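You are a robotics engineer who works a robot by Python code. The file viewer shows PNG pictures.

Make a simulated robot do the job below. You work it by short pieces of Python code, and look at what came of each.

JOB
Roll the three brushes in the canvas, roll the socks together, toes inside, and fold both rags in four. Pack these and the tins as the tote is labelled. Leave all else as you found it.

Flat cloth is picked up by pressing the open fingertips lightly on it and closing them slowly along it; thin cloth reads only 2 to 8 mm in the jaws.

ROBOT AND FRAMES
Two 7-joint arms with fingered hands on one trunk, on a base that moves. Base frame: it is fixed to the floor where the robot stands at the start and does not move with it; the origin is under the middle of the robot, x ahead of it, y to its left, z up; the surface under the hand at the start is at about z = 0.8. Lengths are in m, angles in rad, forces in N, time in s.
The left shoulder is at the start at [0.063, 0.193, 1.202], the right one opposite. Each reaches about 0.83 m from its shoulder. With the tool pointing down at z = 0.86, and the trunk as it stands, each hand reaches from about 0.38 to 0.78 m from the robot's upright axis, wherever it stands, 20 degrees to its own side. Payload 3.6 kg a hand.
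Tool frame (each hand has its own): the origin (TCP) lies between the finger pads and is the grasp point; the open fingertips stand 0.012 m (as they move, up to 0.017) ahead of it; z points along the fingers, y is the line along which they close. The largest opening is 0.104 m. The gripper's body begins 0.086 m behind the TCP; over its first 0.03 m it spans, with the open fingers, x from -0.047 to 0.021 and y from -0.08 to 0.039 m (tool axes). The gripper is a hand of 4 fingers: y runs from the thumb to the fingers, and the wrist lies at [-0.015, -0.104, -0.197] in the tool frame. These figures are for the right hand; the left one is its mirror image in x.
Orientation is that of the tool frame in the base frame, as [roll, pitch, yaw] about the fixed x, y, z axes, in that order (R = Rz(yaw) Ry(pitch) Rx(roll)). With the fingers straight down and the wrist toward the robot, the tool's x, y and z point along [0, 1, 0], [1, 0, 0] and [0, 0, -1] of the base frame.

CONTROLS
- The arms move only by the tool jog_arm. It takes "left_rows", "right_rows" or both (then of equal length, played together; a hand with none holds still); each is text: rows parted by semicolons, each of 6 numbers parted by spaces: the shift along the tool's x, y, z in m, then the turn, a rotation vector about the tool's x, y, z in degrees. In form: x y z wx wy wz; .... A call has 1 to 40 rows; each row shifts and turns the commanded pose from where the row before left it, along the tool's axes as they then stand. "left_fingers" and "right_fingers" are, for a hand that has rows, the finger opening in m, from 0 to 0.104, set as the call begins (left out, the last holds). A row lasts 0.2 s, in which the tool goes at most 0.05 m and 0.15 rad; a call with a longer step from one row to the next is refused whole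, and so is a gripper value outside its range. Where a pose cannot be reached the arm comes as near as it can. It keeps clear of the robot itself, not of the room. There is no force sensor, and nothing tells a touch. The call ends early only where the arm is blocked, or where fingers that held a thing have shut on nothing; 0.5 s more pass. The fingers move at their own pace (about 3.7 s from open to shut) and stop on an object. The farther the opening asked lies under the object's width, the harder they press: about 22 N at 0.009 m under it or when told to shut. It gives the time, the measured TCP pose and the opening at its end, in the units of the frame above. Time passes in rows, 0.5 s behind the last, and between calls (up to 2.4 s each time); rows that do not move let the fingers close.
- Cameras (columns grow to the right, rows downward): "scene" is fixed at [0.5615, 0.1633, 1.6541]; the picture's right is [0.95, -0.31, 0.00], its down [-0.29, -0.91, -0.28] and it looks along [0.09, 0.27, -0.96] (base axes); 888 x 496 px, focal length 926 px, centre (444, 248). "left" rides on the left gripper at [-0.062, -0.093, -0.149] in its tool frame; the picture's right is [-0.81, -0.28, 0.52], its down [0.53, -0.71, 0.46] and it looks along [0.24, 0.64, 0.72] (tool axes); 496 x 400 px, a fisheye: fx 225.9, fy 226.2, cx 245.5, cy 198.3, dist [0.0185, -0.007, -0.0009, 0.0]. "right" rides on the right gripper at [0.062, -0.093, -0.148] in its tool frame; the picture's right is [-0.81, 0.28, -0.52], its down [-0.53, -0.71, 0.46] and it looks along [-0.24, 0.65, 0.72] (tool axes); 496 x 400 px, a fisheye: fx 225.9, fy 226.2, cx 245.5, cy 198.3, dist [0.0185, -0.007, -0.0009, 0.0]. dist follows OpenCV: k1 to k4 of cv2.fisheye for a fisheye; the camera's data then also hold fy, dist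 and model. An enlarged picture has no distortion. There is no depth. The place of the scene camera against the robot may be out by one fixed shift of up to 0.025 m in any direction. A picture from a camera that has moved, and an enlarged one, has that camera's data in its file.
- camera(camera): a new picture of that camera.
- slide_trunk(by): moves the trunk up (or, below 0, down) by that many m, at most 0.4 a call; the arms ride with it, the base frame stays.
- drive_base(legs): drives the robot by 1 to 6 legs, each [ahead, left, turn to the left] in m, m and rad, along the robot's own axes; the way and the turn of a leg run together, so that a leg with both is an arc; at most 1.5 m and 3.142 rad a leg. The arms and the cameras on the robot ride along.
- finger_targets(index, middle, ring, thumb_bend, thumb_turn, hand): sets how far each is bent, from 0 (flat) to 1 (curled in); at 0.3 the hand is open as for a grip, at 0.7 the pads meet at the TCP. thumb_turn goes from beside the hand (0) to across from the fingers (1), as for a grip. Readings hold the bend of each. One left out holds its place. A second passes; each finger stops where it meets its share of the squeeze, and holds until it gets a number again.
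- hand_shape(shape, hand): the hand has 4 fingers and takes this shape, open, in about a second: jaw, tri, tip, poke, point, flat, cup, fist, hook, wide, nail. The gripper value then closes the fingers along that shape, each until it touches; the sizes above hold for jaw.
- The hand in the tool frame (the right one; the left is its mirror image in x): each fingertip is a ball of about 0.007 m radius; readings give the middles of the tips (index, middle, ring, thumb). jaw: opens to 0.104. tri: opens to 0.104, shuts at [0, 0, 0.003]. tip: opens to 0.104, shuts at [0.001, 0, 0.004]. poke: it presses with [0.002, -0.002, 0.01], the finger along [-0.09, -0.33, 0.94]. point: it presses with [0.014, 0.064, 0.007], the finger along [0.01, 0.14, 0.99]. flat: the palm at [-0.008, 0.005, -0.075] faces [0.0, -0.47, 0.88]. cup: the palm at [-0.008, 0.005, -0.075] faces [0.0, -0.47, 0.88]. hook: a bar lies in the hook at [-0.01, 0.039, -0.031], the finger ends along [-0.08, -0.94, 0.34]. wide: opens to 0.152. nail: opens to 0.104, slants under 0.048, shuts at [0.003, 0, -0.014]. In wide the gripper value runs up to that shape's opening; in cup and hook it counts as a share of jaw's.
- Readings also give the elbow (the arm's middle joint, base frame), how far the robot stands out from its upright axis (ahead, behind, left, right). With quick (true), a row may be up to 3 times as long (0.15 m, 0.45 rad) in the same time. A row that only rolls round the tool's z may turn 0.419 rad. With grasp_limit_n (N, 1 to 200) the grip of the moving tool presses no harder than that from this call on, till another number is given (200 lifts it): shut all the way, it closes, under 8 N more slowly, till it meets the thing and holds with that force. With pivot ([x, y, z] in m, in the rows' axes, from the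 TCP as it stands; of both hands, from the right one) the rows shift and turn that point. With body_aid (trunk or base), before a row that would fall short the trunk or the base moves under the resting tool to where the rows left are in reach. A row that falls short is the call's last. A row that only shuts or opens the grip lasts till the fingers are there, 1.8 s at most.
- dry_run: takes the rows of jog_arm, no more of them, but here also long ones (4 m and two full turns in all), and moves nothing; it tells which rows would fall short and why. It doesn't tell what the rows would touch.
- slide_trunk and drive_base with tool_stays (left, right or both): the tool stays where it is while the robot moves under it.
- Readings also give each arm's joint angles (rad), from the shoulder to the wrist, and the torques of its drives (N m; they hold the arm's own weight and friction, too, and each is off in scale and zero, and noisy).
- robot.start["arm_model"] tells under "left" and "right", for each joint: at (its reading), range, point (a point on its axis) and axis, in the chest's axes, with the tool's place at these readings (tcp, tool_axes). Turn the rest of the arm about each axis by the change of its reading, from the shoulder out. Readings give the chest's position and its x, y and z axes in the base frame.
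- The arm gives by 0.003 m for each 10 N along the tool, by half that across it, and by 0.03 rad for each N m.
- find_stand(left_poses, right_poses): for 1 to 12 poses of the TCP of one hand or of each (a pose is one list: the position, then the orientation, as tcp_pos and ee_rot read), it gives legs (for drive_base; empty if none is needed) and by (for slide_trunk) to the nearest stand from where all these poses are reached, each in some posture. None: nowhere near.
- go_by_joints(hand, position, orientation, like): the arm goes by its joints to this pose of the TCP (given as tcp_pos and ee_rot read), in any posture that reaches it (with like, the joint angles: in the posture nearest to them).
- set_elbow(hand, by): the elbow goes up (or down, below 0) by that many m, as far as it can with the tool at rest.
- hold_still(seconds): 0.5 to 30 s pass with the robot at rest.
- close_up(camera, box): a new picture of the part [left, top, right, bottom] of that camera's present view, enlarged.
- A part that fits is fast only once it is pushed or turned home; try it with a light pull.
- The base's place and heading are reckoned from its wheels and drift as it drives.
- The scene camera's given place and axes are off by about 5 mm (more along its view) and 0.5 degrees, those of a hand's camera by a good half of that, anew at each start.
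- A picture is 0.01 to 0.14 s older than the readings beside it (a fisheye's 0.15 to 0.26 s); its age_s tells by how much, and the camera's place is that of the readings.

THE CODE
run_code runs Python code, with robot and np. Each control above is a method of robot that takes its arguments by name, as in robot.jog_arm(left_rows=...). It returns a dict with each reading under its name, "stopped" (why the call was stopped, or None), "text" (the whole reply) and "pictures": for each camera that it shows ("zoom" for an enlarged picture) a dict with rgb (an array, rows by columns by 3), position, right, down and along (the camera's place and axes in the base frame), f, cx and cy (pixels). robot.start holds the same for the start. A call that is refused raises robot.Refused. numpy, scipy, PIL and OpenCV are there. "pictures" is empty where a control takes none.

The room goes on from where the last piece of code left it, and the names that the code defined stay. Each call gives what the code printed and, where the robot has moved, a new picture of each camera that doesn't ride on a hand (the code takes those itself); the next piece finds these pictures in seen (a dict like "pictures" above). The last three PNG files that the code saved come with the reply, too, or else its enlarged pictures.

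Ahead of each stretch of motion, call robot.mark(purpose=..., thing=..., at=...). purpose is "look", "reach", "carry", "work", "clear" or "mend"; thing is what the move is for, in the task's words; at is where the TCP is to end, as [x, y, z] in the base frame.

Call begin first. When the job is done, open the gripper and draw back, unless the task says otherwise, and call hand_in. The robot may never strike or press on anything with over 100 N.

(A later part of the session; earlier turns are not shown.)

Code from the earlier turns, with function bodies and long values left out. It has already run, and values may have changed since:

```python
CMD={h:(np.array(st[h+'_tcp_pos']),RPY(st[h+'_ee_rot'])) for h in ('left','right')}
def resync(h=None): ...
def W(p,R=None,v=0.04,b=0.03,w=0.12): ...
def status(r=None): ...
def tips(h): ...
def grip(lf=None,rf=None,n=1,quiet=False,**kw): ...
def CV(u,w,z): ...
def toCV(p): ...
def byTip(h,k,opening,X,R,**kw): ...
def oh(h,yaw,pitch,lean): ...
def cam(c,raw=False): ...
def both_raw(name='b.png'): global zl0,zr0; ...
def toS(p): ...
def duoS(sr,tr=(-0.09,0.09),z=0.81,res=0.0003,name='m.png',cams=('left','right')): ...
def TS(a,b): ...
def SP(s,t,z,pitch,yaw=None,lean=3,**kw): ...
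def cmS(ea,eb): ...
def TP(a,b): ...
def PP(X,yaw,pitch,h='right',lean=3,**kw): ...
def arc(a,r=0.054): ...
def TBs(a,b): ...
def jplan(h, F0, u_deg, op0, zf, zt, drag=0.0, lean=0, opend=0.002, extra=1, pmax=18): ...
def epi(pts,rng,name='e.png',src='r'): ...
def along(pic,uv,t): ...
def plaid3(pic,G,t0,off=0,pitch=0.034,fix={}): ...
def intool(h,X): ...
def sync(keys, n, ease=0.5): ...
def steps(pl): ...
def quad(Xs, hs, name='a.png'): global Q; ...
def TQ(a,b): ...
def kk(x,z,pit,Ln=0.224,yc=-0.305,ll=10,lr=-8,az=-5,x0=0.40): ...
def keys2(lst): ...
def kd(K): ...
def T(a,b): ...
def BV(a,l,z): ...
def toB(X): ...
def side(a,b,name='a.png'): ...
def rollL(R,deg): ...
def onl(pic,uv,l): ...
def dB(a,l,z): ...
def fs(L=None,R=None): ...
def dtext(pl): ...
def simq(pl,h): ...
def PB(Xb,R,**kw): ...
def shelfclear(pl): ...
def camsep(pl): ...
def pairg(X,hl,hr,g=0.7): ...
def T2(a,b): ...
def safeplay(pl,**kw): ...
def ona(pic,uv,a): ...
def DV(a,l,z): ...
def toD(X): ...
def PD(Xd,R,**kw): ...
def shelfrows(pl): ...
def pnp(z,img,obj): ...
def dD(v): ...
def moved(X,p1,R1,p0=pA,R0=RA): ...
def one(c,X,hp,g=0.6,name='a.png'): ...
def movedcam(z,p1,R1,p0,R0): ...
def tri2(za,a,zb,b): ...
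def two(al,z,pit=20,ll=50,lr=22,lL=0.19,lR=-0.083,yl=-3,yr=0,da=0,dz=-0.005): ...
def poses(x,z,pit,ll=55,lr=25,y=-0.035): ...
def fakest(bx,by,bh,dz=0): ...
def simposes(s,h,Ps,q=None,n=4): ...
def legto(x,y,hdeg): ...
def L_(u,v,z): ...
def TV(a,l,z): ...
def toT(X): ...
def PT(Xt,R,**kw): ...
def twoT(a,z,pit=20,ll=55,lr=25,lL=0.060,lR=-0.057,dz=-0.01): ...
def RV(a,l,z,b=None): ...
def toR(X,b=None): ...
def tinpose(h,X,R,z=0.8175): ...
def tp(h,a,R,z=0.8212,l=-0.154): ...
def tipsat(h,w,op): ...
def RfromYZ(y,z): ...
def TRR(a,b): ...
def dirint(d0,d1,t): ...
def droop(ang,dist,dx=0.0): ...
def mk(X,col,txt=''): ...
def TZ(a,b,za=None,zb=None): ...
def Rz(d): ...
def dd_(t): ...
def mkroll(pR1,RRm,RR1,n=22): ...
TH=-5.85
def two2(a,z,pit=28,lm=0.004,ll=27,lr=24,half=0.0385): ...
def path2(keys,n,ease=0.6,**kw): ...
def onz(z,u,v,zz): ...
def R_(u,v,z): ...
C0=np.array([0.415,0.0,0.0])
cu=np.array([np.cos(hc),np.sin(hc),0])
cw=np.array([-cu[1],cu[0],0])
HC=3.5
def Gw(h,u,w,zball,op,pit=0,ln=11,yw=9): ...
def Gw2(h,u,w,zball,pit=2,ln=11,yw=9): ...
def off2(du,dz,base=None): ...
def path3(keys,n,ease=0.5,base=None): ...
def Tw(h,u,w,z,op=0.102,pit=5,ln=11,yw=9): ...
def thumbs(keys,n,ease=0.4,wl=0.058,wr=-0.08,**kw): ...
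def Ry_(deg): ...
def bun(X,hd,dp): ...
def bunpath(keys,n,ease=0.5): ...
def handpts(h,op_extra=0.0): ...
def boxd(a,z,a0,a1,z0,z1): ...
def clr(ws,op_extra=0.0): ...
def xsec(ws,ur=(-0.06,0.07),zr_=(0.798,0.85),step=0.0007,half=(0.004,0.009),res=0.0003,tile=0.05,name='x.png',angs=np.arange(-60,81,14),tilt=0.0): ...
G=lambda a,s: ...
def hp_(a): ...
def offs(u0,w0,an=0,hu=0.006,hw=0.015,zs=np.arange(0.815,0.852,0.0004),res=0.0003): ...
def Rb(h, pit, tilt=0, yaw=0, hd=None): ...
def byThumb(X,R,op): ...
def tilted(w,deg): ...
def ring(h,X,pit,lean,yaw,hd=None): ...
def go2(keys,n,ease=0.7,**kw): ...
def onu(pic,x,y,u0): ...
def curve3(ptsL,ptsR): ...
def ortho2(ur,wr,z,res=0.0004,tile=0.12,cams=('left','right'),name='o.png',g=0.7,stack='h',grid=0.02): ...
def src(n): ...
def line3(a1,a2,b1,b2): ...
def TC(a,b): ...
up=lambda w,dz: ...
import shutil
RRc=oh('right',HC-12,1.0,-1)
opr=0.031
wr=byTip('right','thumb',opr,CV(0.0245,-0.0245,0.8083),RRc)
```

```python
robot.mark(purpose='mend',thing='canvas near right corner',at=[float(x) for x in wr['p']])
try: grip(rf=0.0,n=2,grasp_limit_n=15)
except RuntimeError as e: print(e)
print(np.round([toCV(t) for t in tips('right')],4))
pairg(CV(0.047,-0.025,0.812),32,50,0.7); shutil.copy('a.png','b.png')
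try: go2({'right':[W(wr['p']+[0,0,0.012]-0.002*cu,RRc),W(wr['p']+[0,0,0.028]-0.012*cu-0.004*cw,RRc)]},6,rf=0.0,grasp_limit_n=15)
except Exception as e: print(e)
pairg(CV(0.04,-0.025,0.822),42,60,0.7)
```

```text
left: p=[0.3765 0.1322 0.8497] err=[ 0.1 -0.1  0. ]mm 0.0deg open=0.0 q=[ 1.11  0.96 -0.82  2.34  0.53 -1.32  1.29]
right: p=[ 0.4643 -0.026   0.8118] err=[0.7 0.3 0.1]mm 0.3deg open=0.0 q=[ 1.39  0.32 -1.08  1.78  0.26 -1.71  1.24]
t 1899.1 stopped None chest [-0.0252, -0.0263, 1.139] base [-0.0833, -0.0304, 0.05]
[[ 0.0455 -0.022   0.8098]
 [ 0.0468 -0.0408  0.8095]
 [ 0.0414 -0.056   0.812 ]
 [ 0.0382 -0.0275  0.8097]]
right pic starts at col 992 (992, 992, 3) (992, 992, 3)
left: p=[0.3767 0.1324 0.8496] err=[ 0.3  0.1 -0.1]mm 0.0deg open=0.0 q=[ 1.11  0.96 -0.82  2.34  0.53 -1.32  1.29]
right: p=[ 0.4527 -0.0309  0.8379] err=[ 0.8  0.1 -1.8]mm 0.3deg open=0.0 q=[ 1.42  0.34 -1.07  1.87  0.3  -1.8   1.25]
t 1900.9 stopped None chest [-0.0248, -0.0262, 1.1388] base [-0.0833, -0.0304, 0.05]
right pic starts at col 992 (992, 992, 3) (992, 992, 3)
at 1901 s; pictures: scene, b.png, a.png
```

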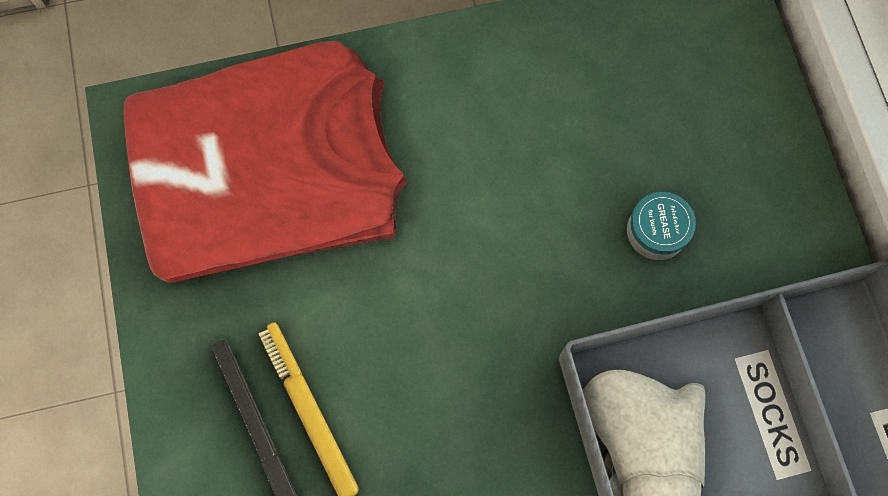

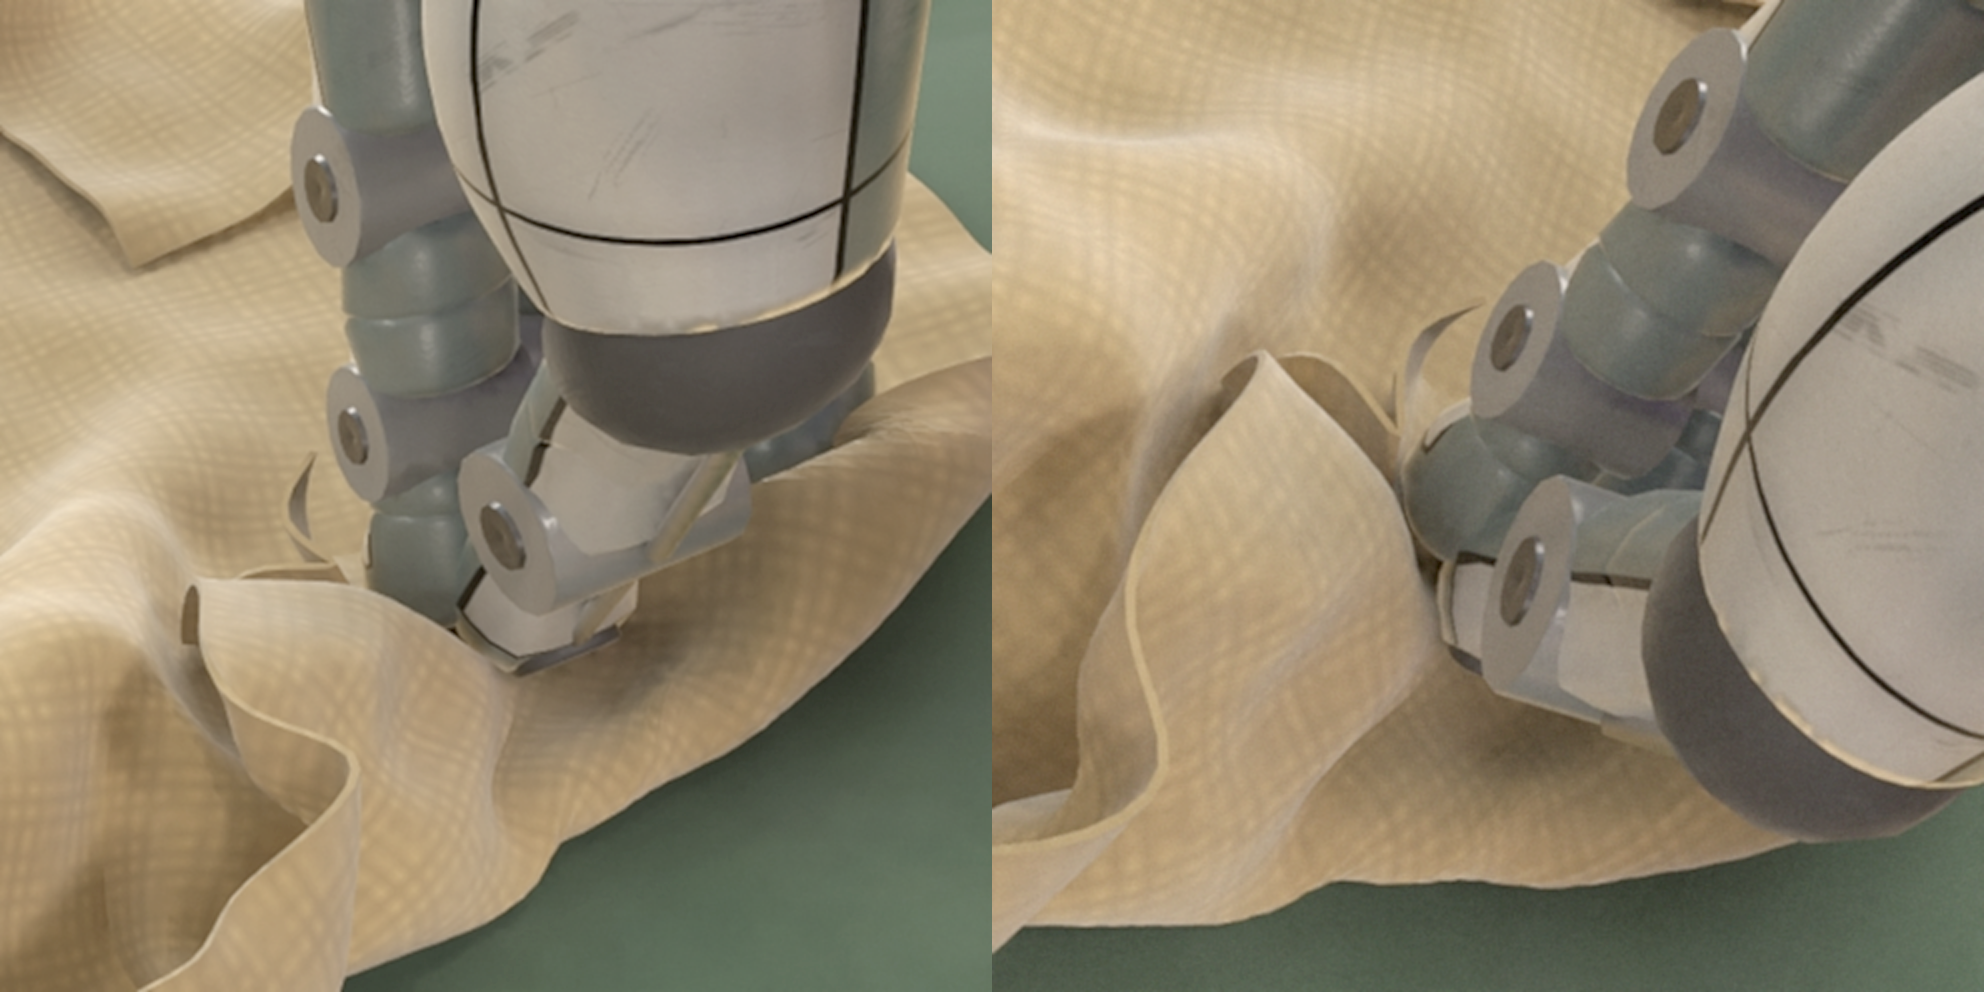

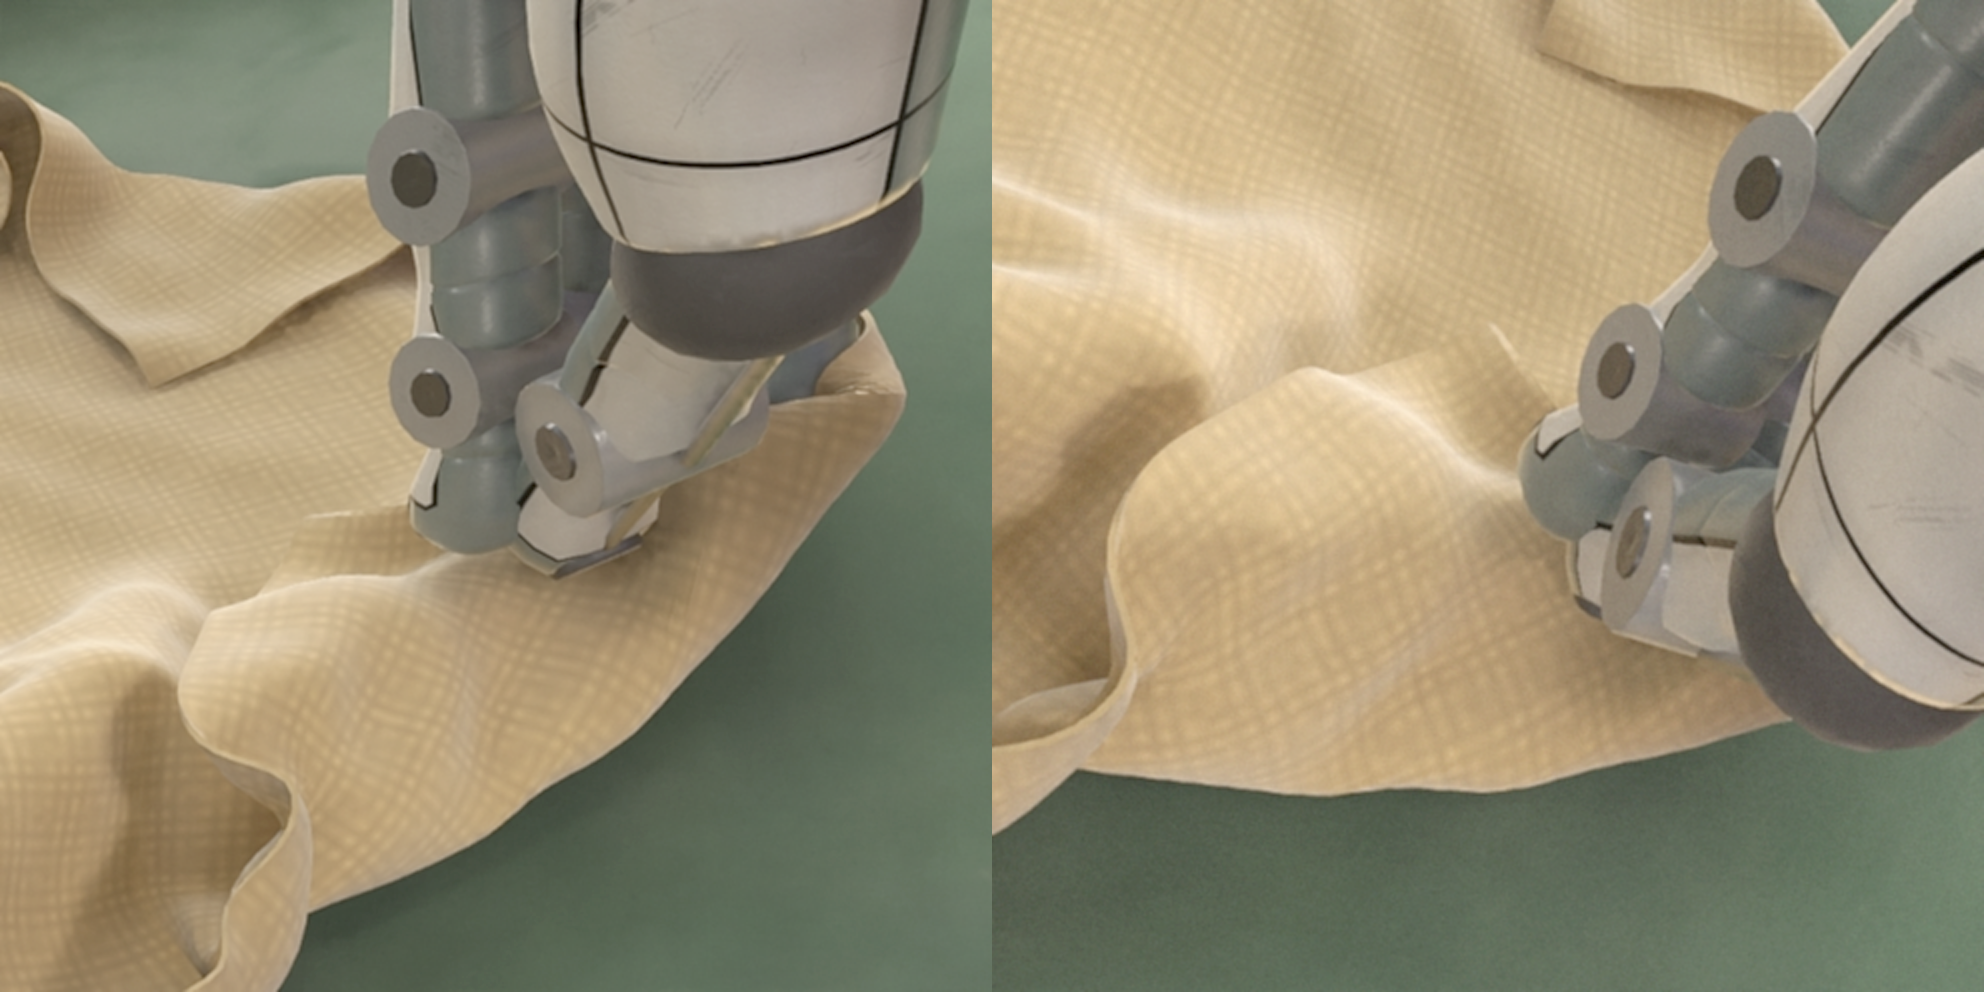

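```python
L=[W(CV(-0.01,0.13,0.90),oh('left',HC,5,15)),W(CV(0.05,0.125,0.99),oh('left',HC-4,12,15)),W(CV(0.10,0.125,1.08),oh('left',HC-6,22,15))]
Rr=[W(CV(0.015,-0.07,0.885),oh('right',HC,4,8)),W(CV(0.055,-0.085,0.975),oh('right',HC+4,12,14)),W(CV(0.10,-0.087,1.062),oh('right',HC+6,22,15))]
k={'left':L,'right':Rr}; pl=sync(k,20,0.6); print(camsep(pl),dtext(pl),max(np.linalg.norm(a[0]-b[0]) for a,b in zip(pl['left'],pl['right'])))
robot.mark(purpose='mend',thing='canvas',at=[float(x) for x in L[-1]['p']])
go2(k,20,0.6)
both_raw()
```

```text
0.1035144308092286 ['every row is in reach'] 0.21276277869965884
left: p=[0.5081 0.1306 1.0799] err=[ 0.9 -0.3 -0.1]mm 0.1deg open=0.0 q=[ 1.65  0.77 -0.68  2.    0.85 -1.33  0.85]
right: p=[ 0.5204 -0.0813  1.0604] err=[ 0.3 -0.6 -1.6]mm 0.2deg open=0.0 q=[ 1.6   0.63 -0.68  2.    0.71 -1.39  0.87]
t 1905.4 stopped None chest [-0.025, -0.0262, 1.1394] base [-0.0833, -0.0304, 0.05]
at 1906 s; pictures: scene, b.png
```

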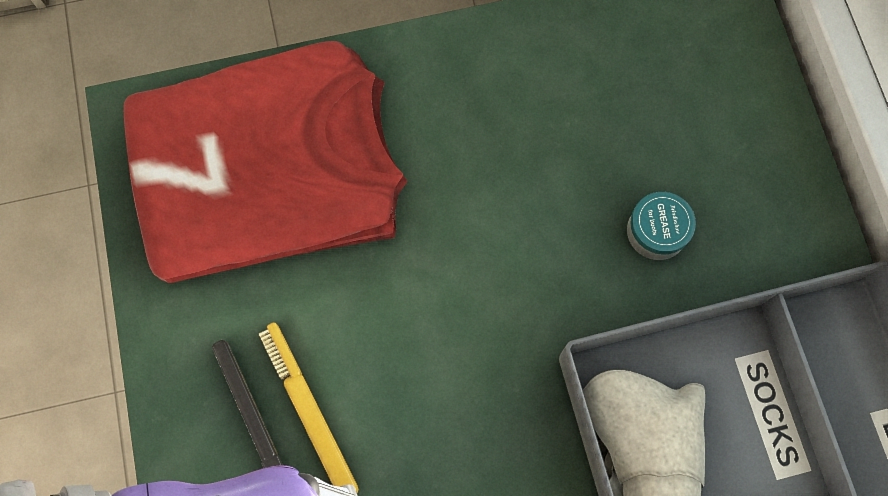

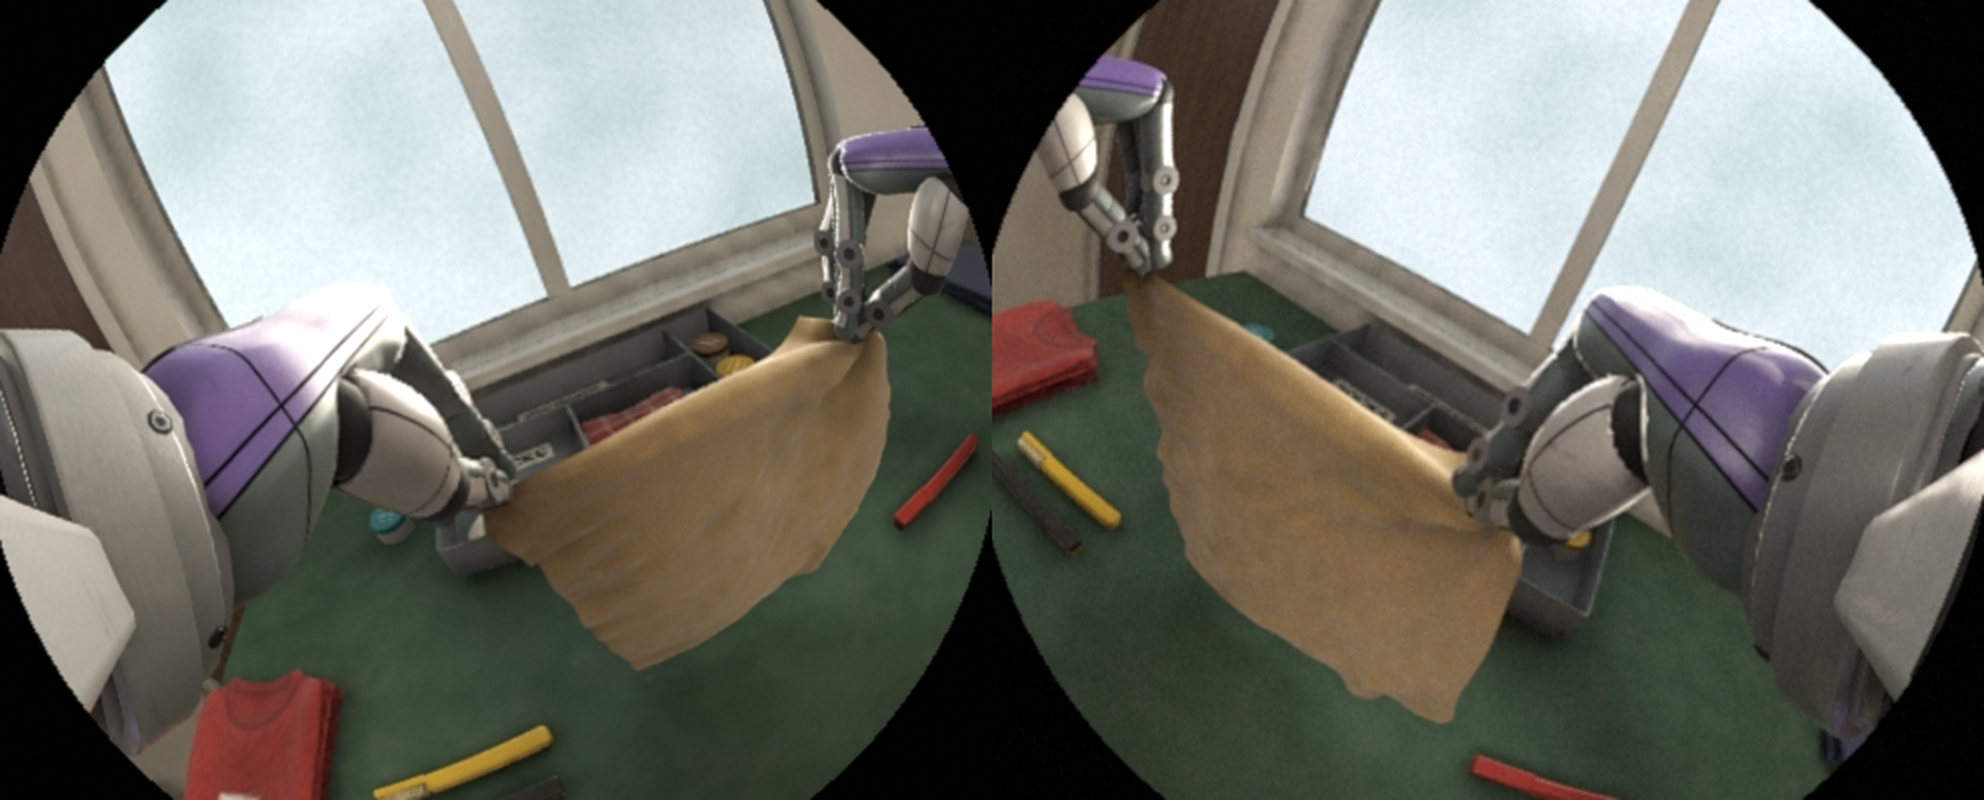

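```python
B=TV(-0.89,0.03,0); print(B, legto(B[0],B[1],TH))
robot.mark(purpose='carry',thing='canvas',at=[float(x) for x in TV(-0.29,0.15,1.08)])
st=robot.drive_base(legs=[legto(B[0],B[1],TH)]); resync(); status()
print(toT(CMD['left'][0]),toT(CMD['right'][0]),toT(np.r_[st['robot x, y, heading'][:2],0]))
st=robot.hold_still(seconds=0.5)
both_raw()
C0old,cuold,cwold,HCold=C0.copy(),cu.copy(),cw.copy(),HC
HC=TH; HB=TH
cu=np.array([np.cos(np.radians(TH)),np.sin(np.radians(TH)),0]); cw=np.array([-cu[1],cu[0],0]); C0=TV(-0.45,0.03,0)
print(C0,toCV(CMD['left'][0]),toCV(CMD['right'][0]))
ortho2((-0.08,0.42),(-0.36,0.40),0.802,res=0.0008,tile=0.2,grid=0.04)
```

```text
[-0.11340492  0.06498404  0.        ] [-0.03261068547155921, 0.09465872444898502, -0.15210176124166827]
left: p=[0.4934 0.135  1.0796] err=[0. 0. 0.]mm 0.0deg open=0.0 q=[ 1.65  0.78 -0.68  2.    0.85 -1.33  0.85]
right: p=[ 0.4742 -0.0761  1.0601] err=[0. 0. 0.]mm 0.0deg open=0.0 q=[ 1.6   0.63 -0.68  2.    0.71 -1.39  0.87]
t 1907.8 stopped None chest [-0.0567, 0.0599, 1.1394] base [-0.1143, 0.0661, -0.1]
[-0.2935  0.1615  1.0796] [-0.2911 -0.0505  1.0601] [-0.891  0.031  0.   ]
[0.32430363 0.02013728 0.        ] [0.15650842 0.13149959 1.0796    ] [ 0.15892467 -0.08045798  1.0601    ]
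at 1909 s; pictures: scene, b.png, o.png
```

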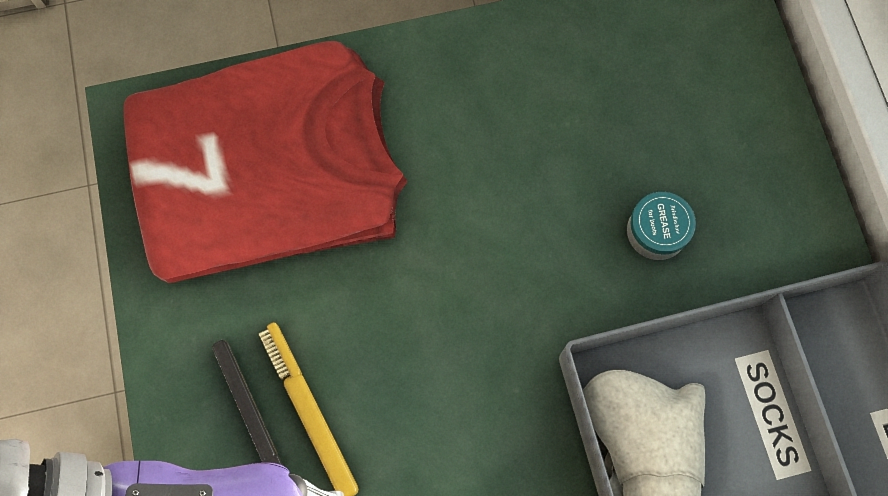

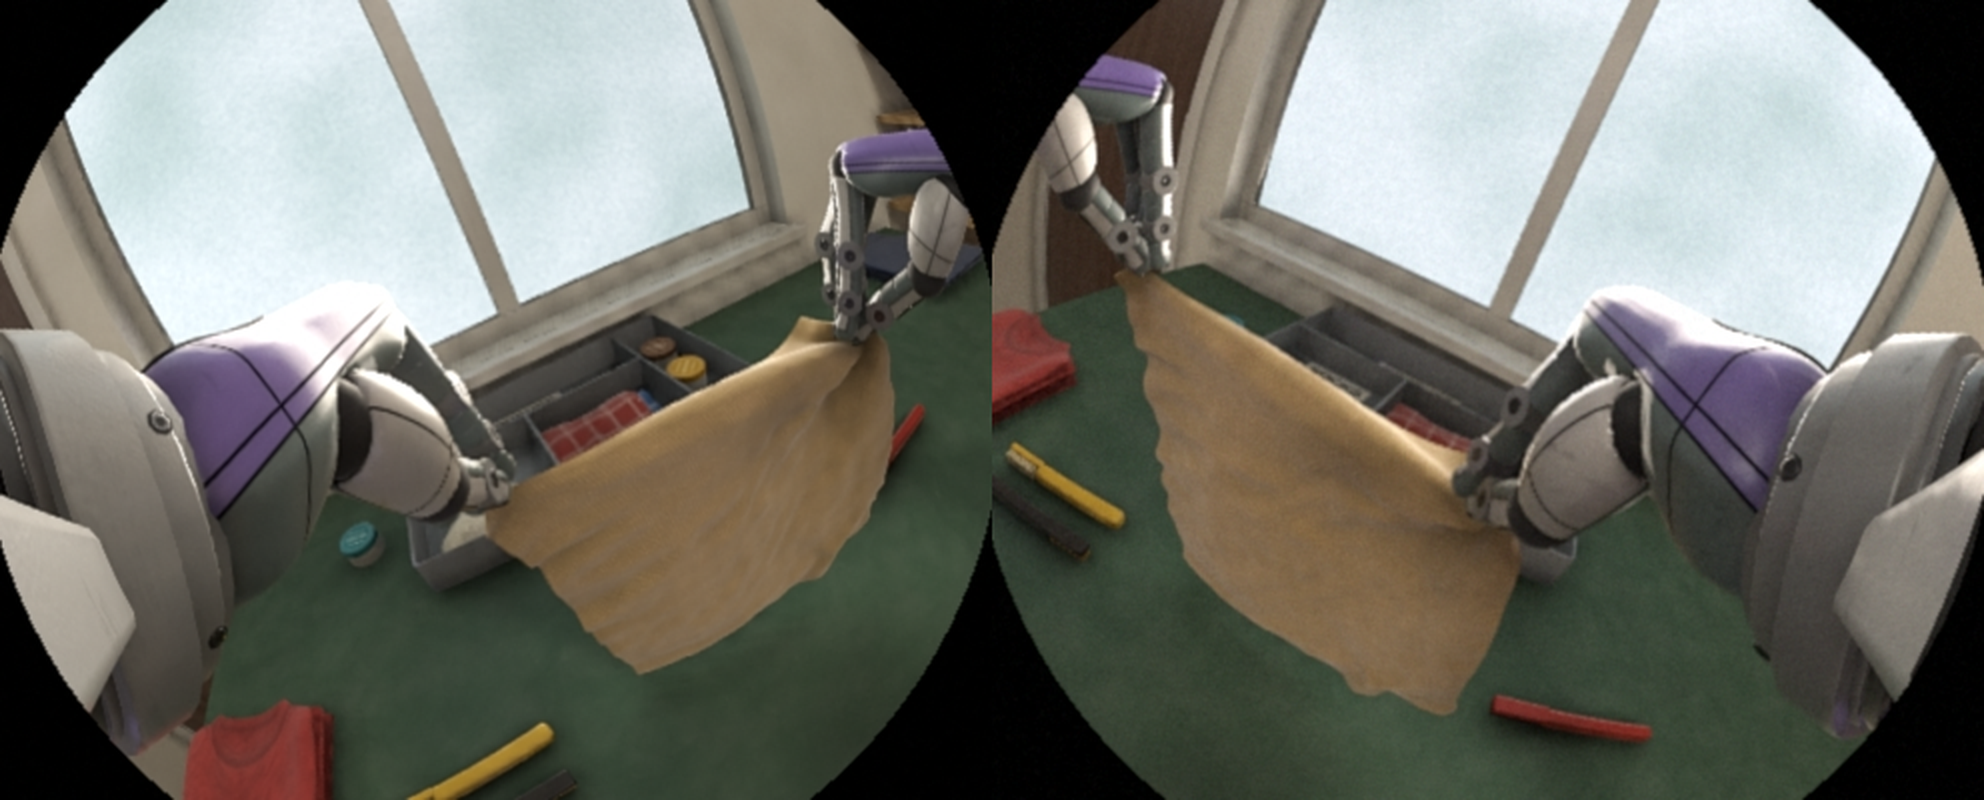

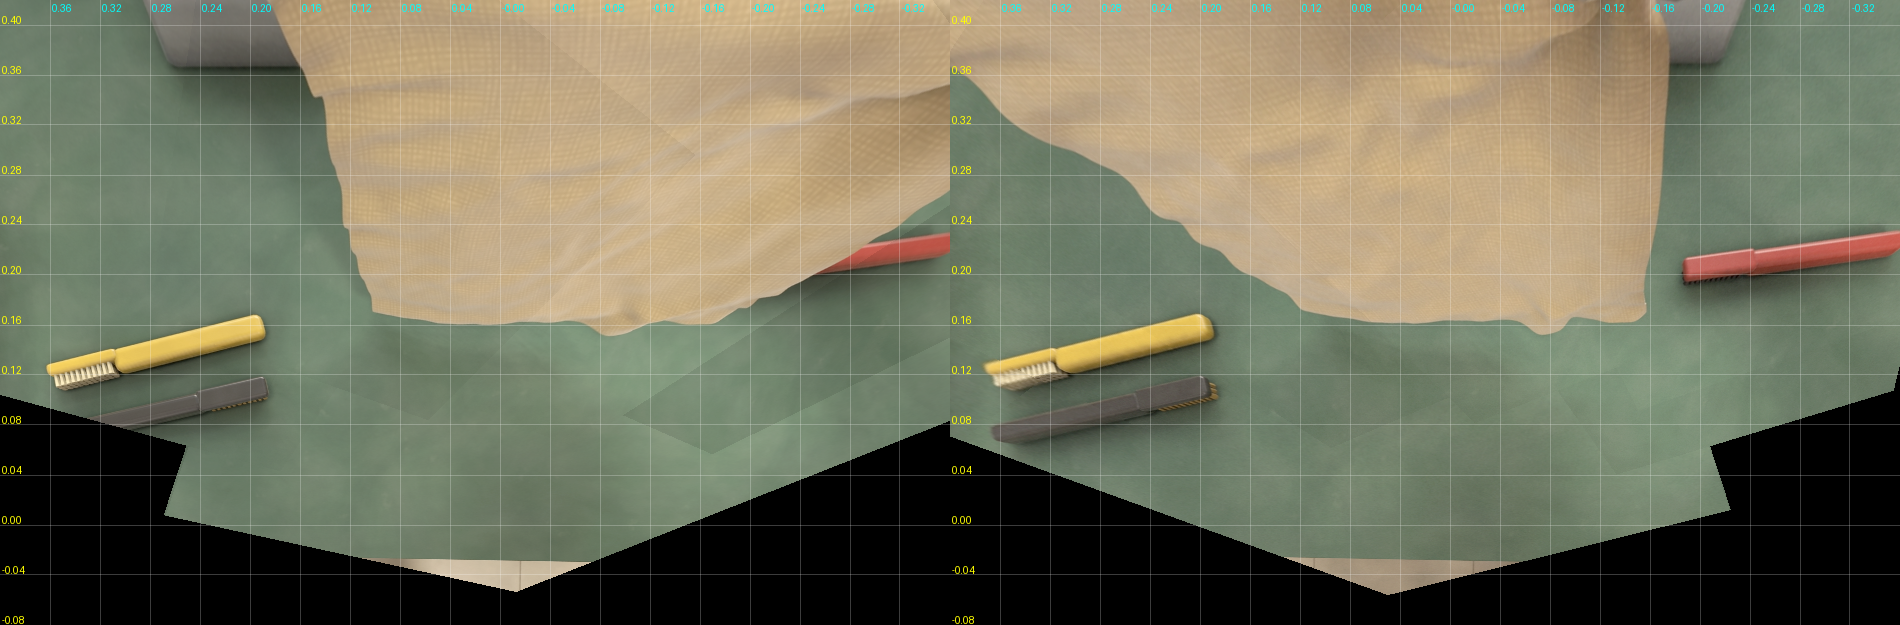

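```python
both_raw()
zl=cam('left'); zr=cam('right')
print('bottom left');TC((640,672),(1190,562))
print('bottom notch');TC((822,577),(1362,695))
pairg(CV(0.16,-0.09,0.92),75,100,0.6)
one('left',CV(0.175,-0.07,1.05),35,name='c.png')
```

```text
bottom left
[0.1656 0.1008 0.8227] [0.0006 0.0006]
bottom notch
[ 0.1493 -0.0795  0.8176] [0.0017 0.0017]
right pic starts at col 992 (992, 992, 3) (992, 992, 3)
at 1909 s; pictures: b.png, a.png, c.png
```

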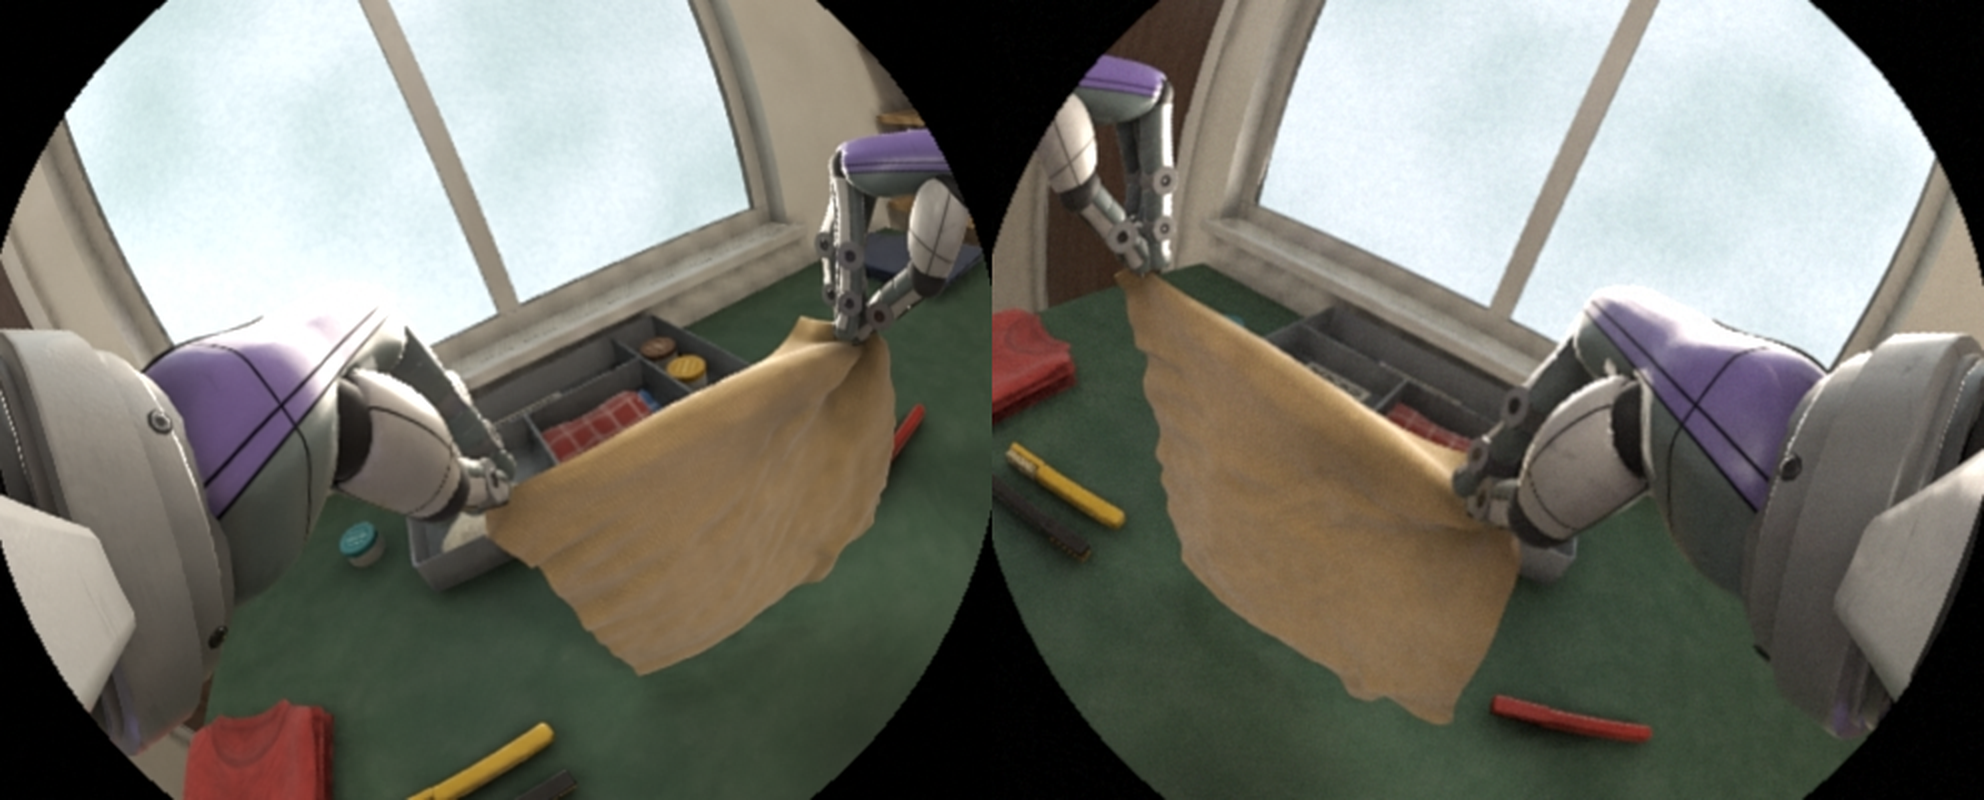

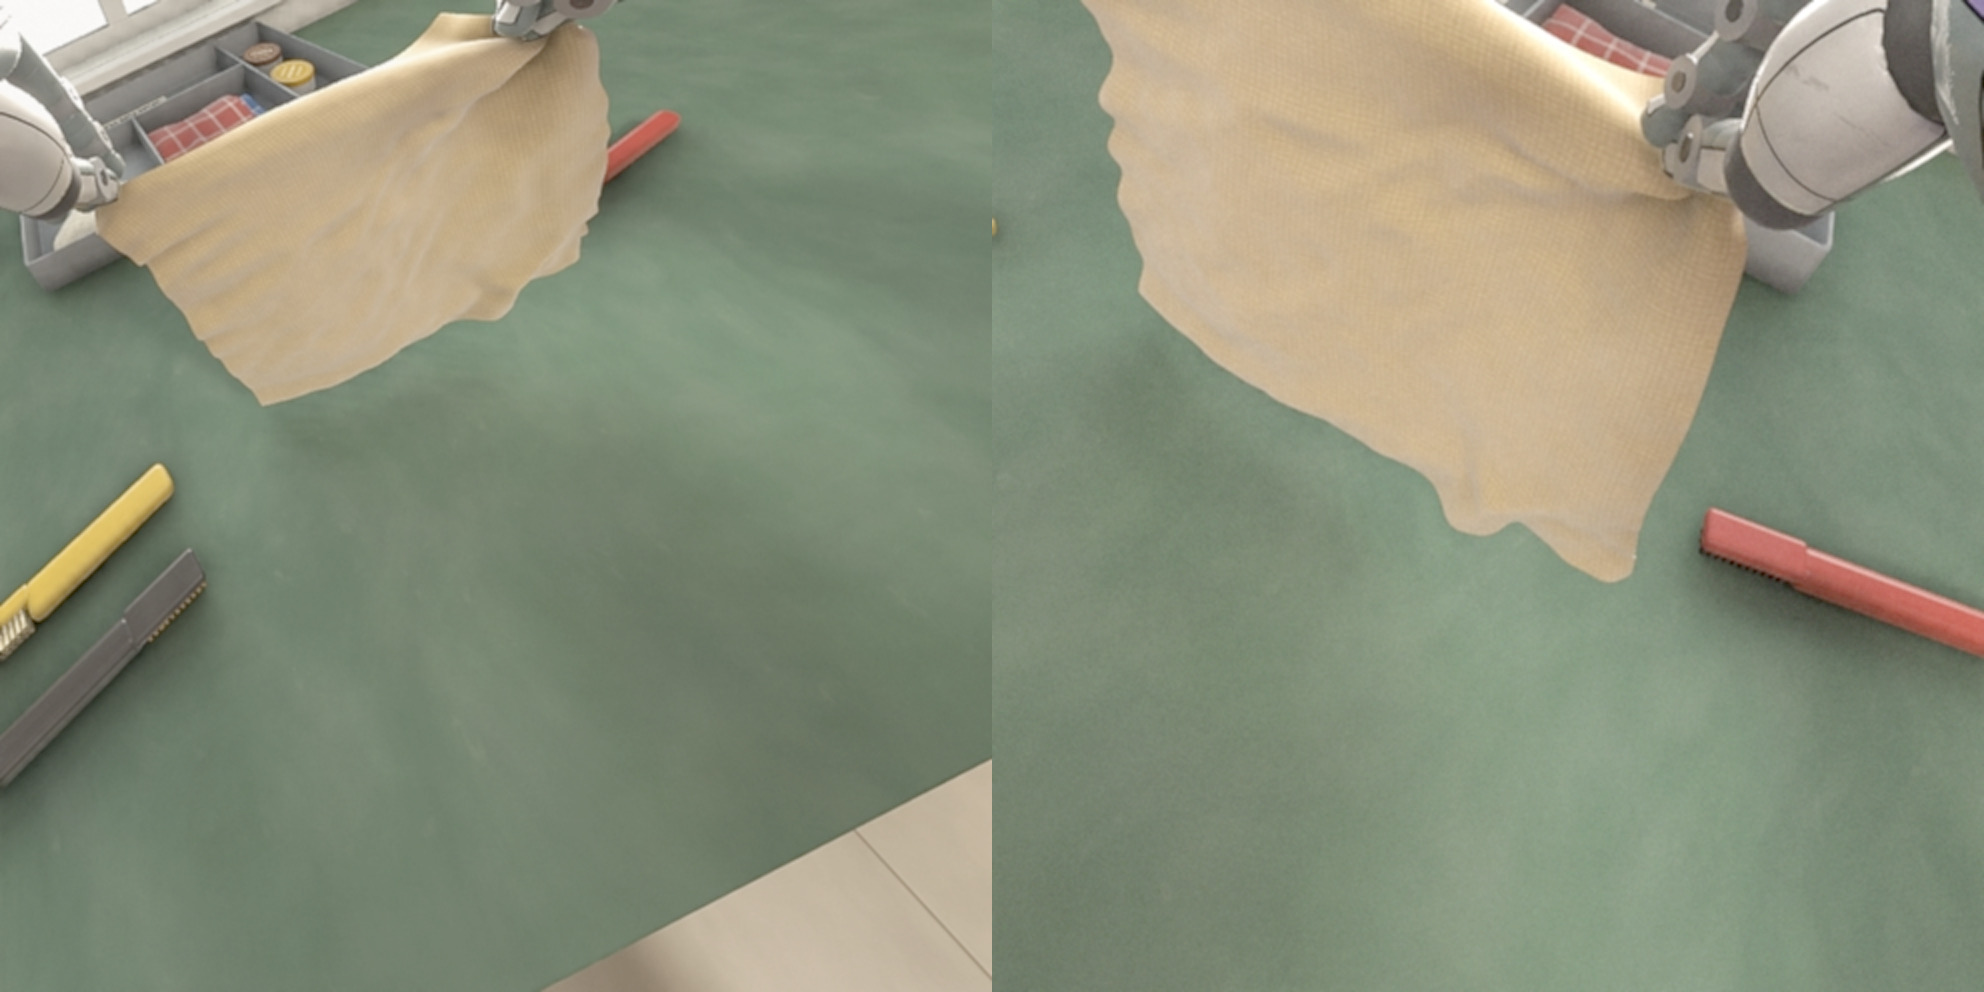

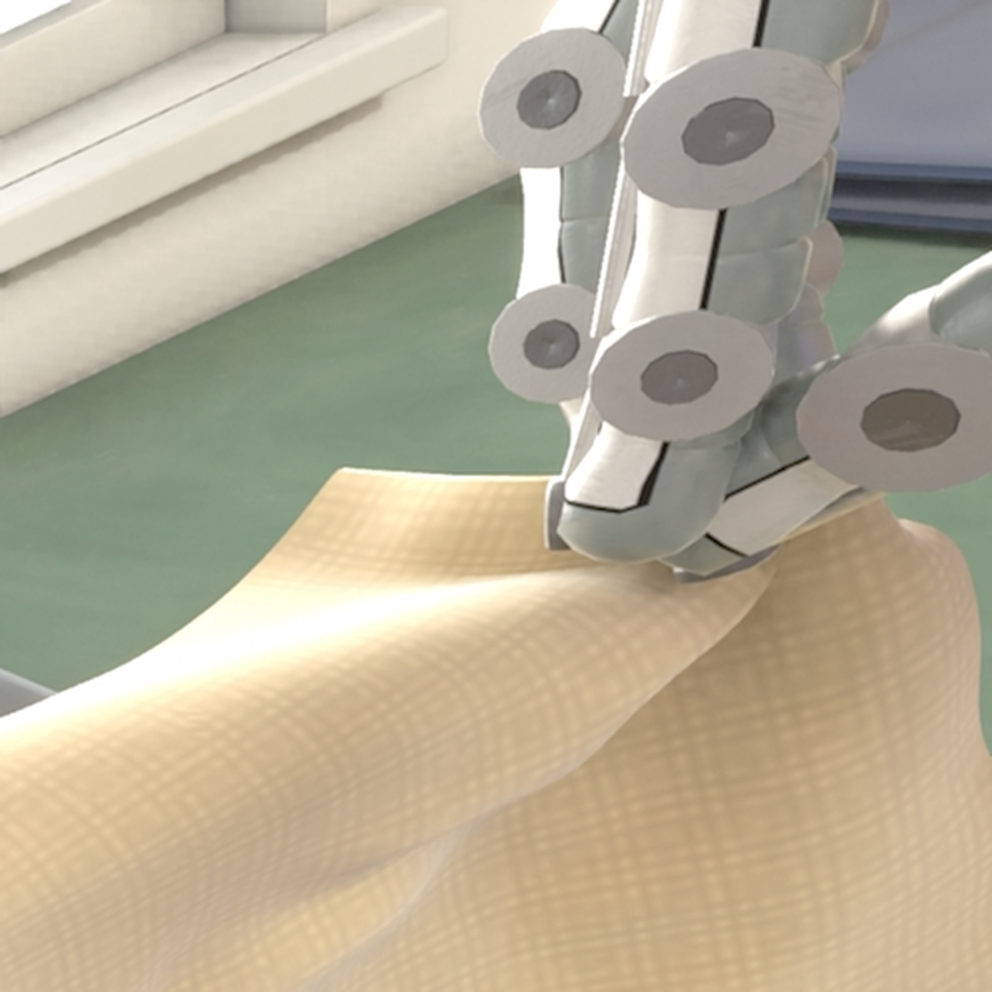

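```python
def LR(uL,zL,pit,dR=0.02,dz=-0.02,wL=0.134,wR=-0.084,yaw=5,ln=14):
    return W(CV(uL,wL,zL),oh('left',HC-yaw,pit,ln)),W(CV(uL+dR,wR,zL+dz),oh('right',HC+yaw,pit,ln))
a=LR(0.30,1.085,33,0.0,wL=0.14,wR=-0.076)
k1={'left':[a[0]],'right':[a[1]]}
robot.mark(purpose='carry',thing='canvas',at=[float(x) for x in CV(0.022,0.128,0.826)])
if go2(k1,12,0.9):
    ks=[LR(0.255,1.052,29,0.0,wL=0.14,wR=-0.076),LR(0.175,0.975,20,0.003,wL=0.136,wR=-0.081),LR(0.095,0.90,10,0.008,-0.014,wL=0.13,wR=-0.088),LR(0.03,0.845,2,0.018,-0.004,wL=0.124,wR=-0.094,ln=11)]
    go2({'left':[x[0] for x in ks],'right':[x[1] for x in ks]},24,0.5)
both_raw()
ortho2((-0.05,0.38),(-0.22,0.22),0.803,res=0.0005,tile=0.16)
```

```text
left: p=[0.637  0.1289 1.085 ] err=[-0.   0.1  0. ]mm 0.2deg open=0.0 q=[ 1.72  0.56 -0.72  1.46  0.72 -0.94  0.56]
right: p=[ 0.6146 -0.0852  1.0653] err=[-0.4  0.8  0.3]mm 0.4deg open=0.0 q=[ 1.68  0.43 -0.72  1.47  0.55 -0.97  0.65]
t 1912.2 stopped None chest [-0.0567, 0.06, 1.1394] base [-0.1144, 0.0663, -0.1]
left: p=[0.3668 0.1408 0.8448] err=[ 0.   0.4 -0.2]mm 0.2deg open=0.0 q=[ 1.15  0.89 -0.83  2.27  0.61 -1.33  1.06]
right: p=[ 0.3621 -0.0783  0.841 ] err=[-0.4 -0.   0. ]mm 0.3deg open=0.0 q=[ 1.15  0.75 -0.81  2.2   0.56 -1.4   1.02]
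t 1917.6 stopped None chest [-0.0565, 0.06, 1.1392] base [-0.1144, 0.0663, -0.1]
at 1918 s; pictures: scene, b.png, o.png
```

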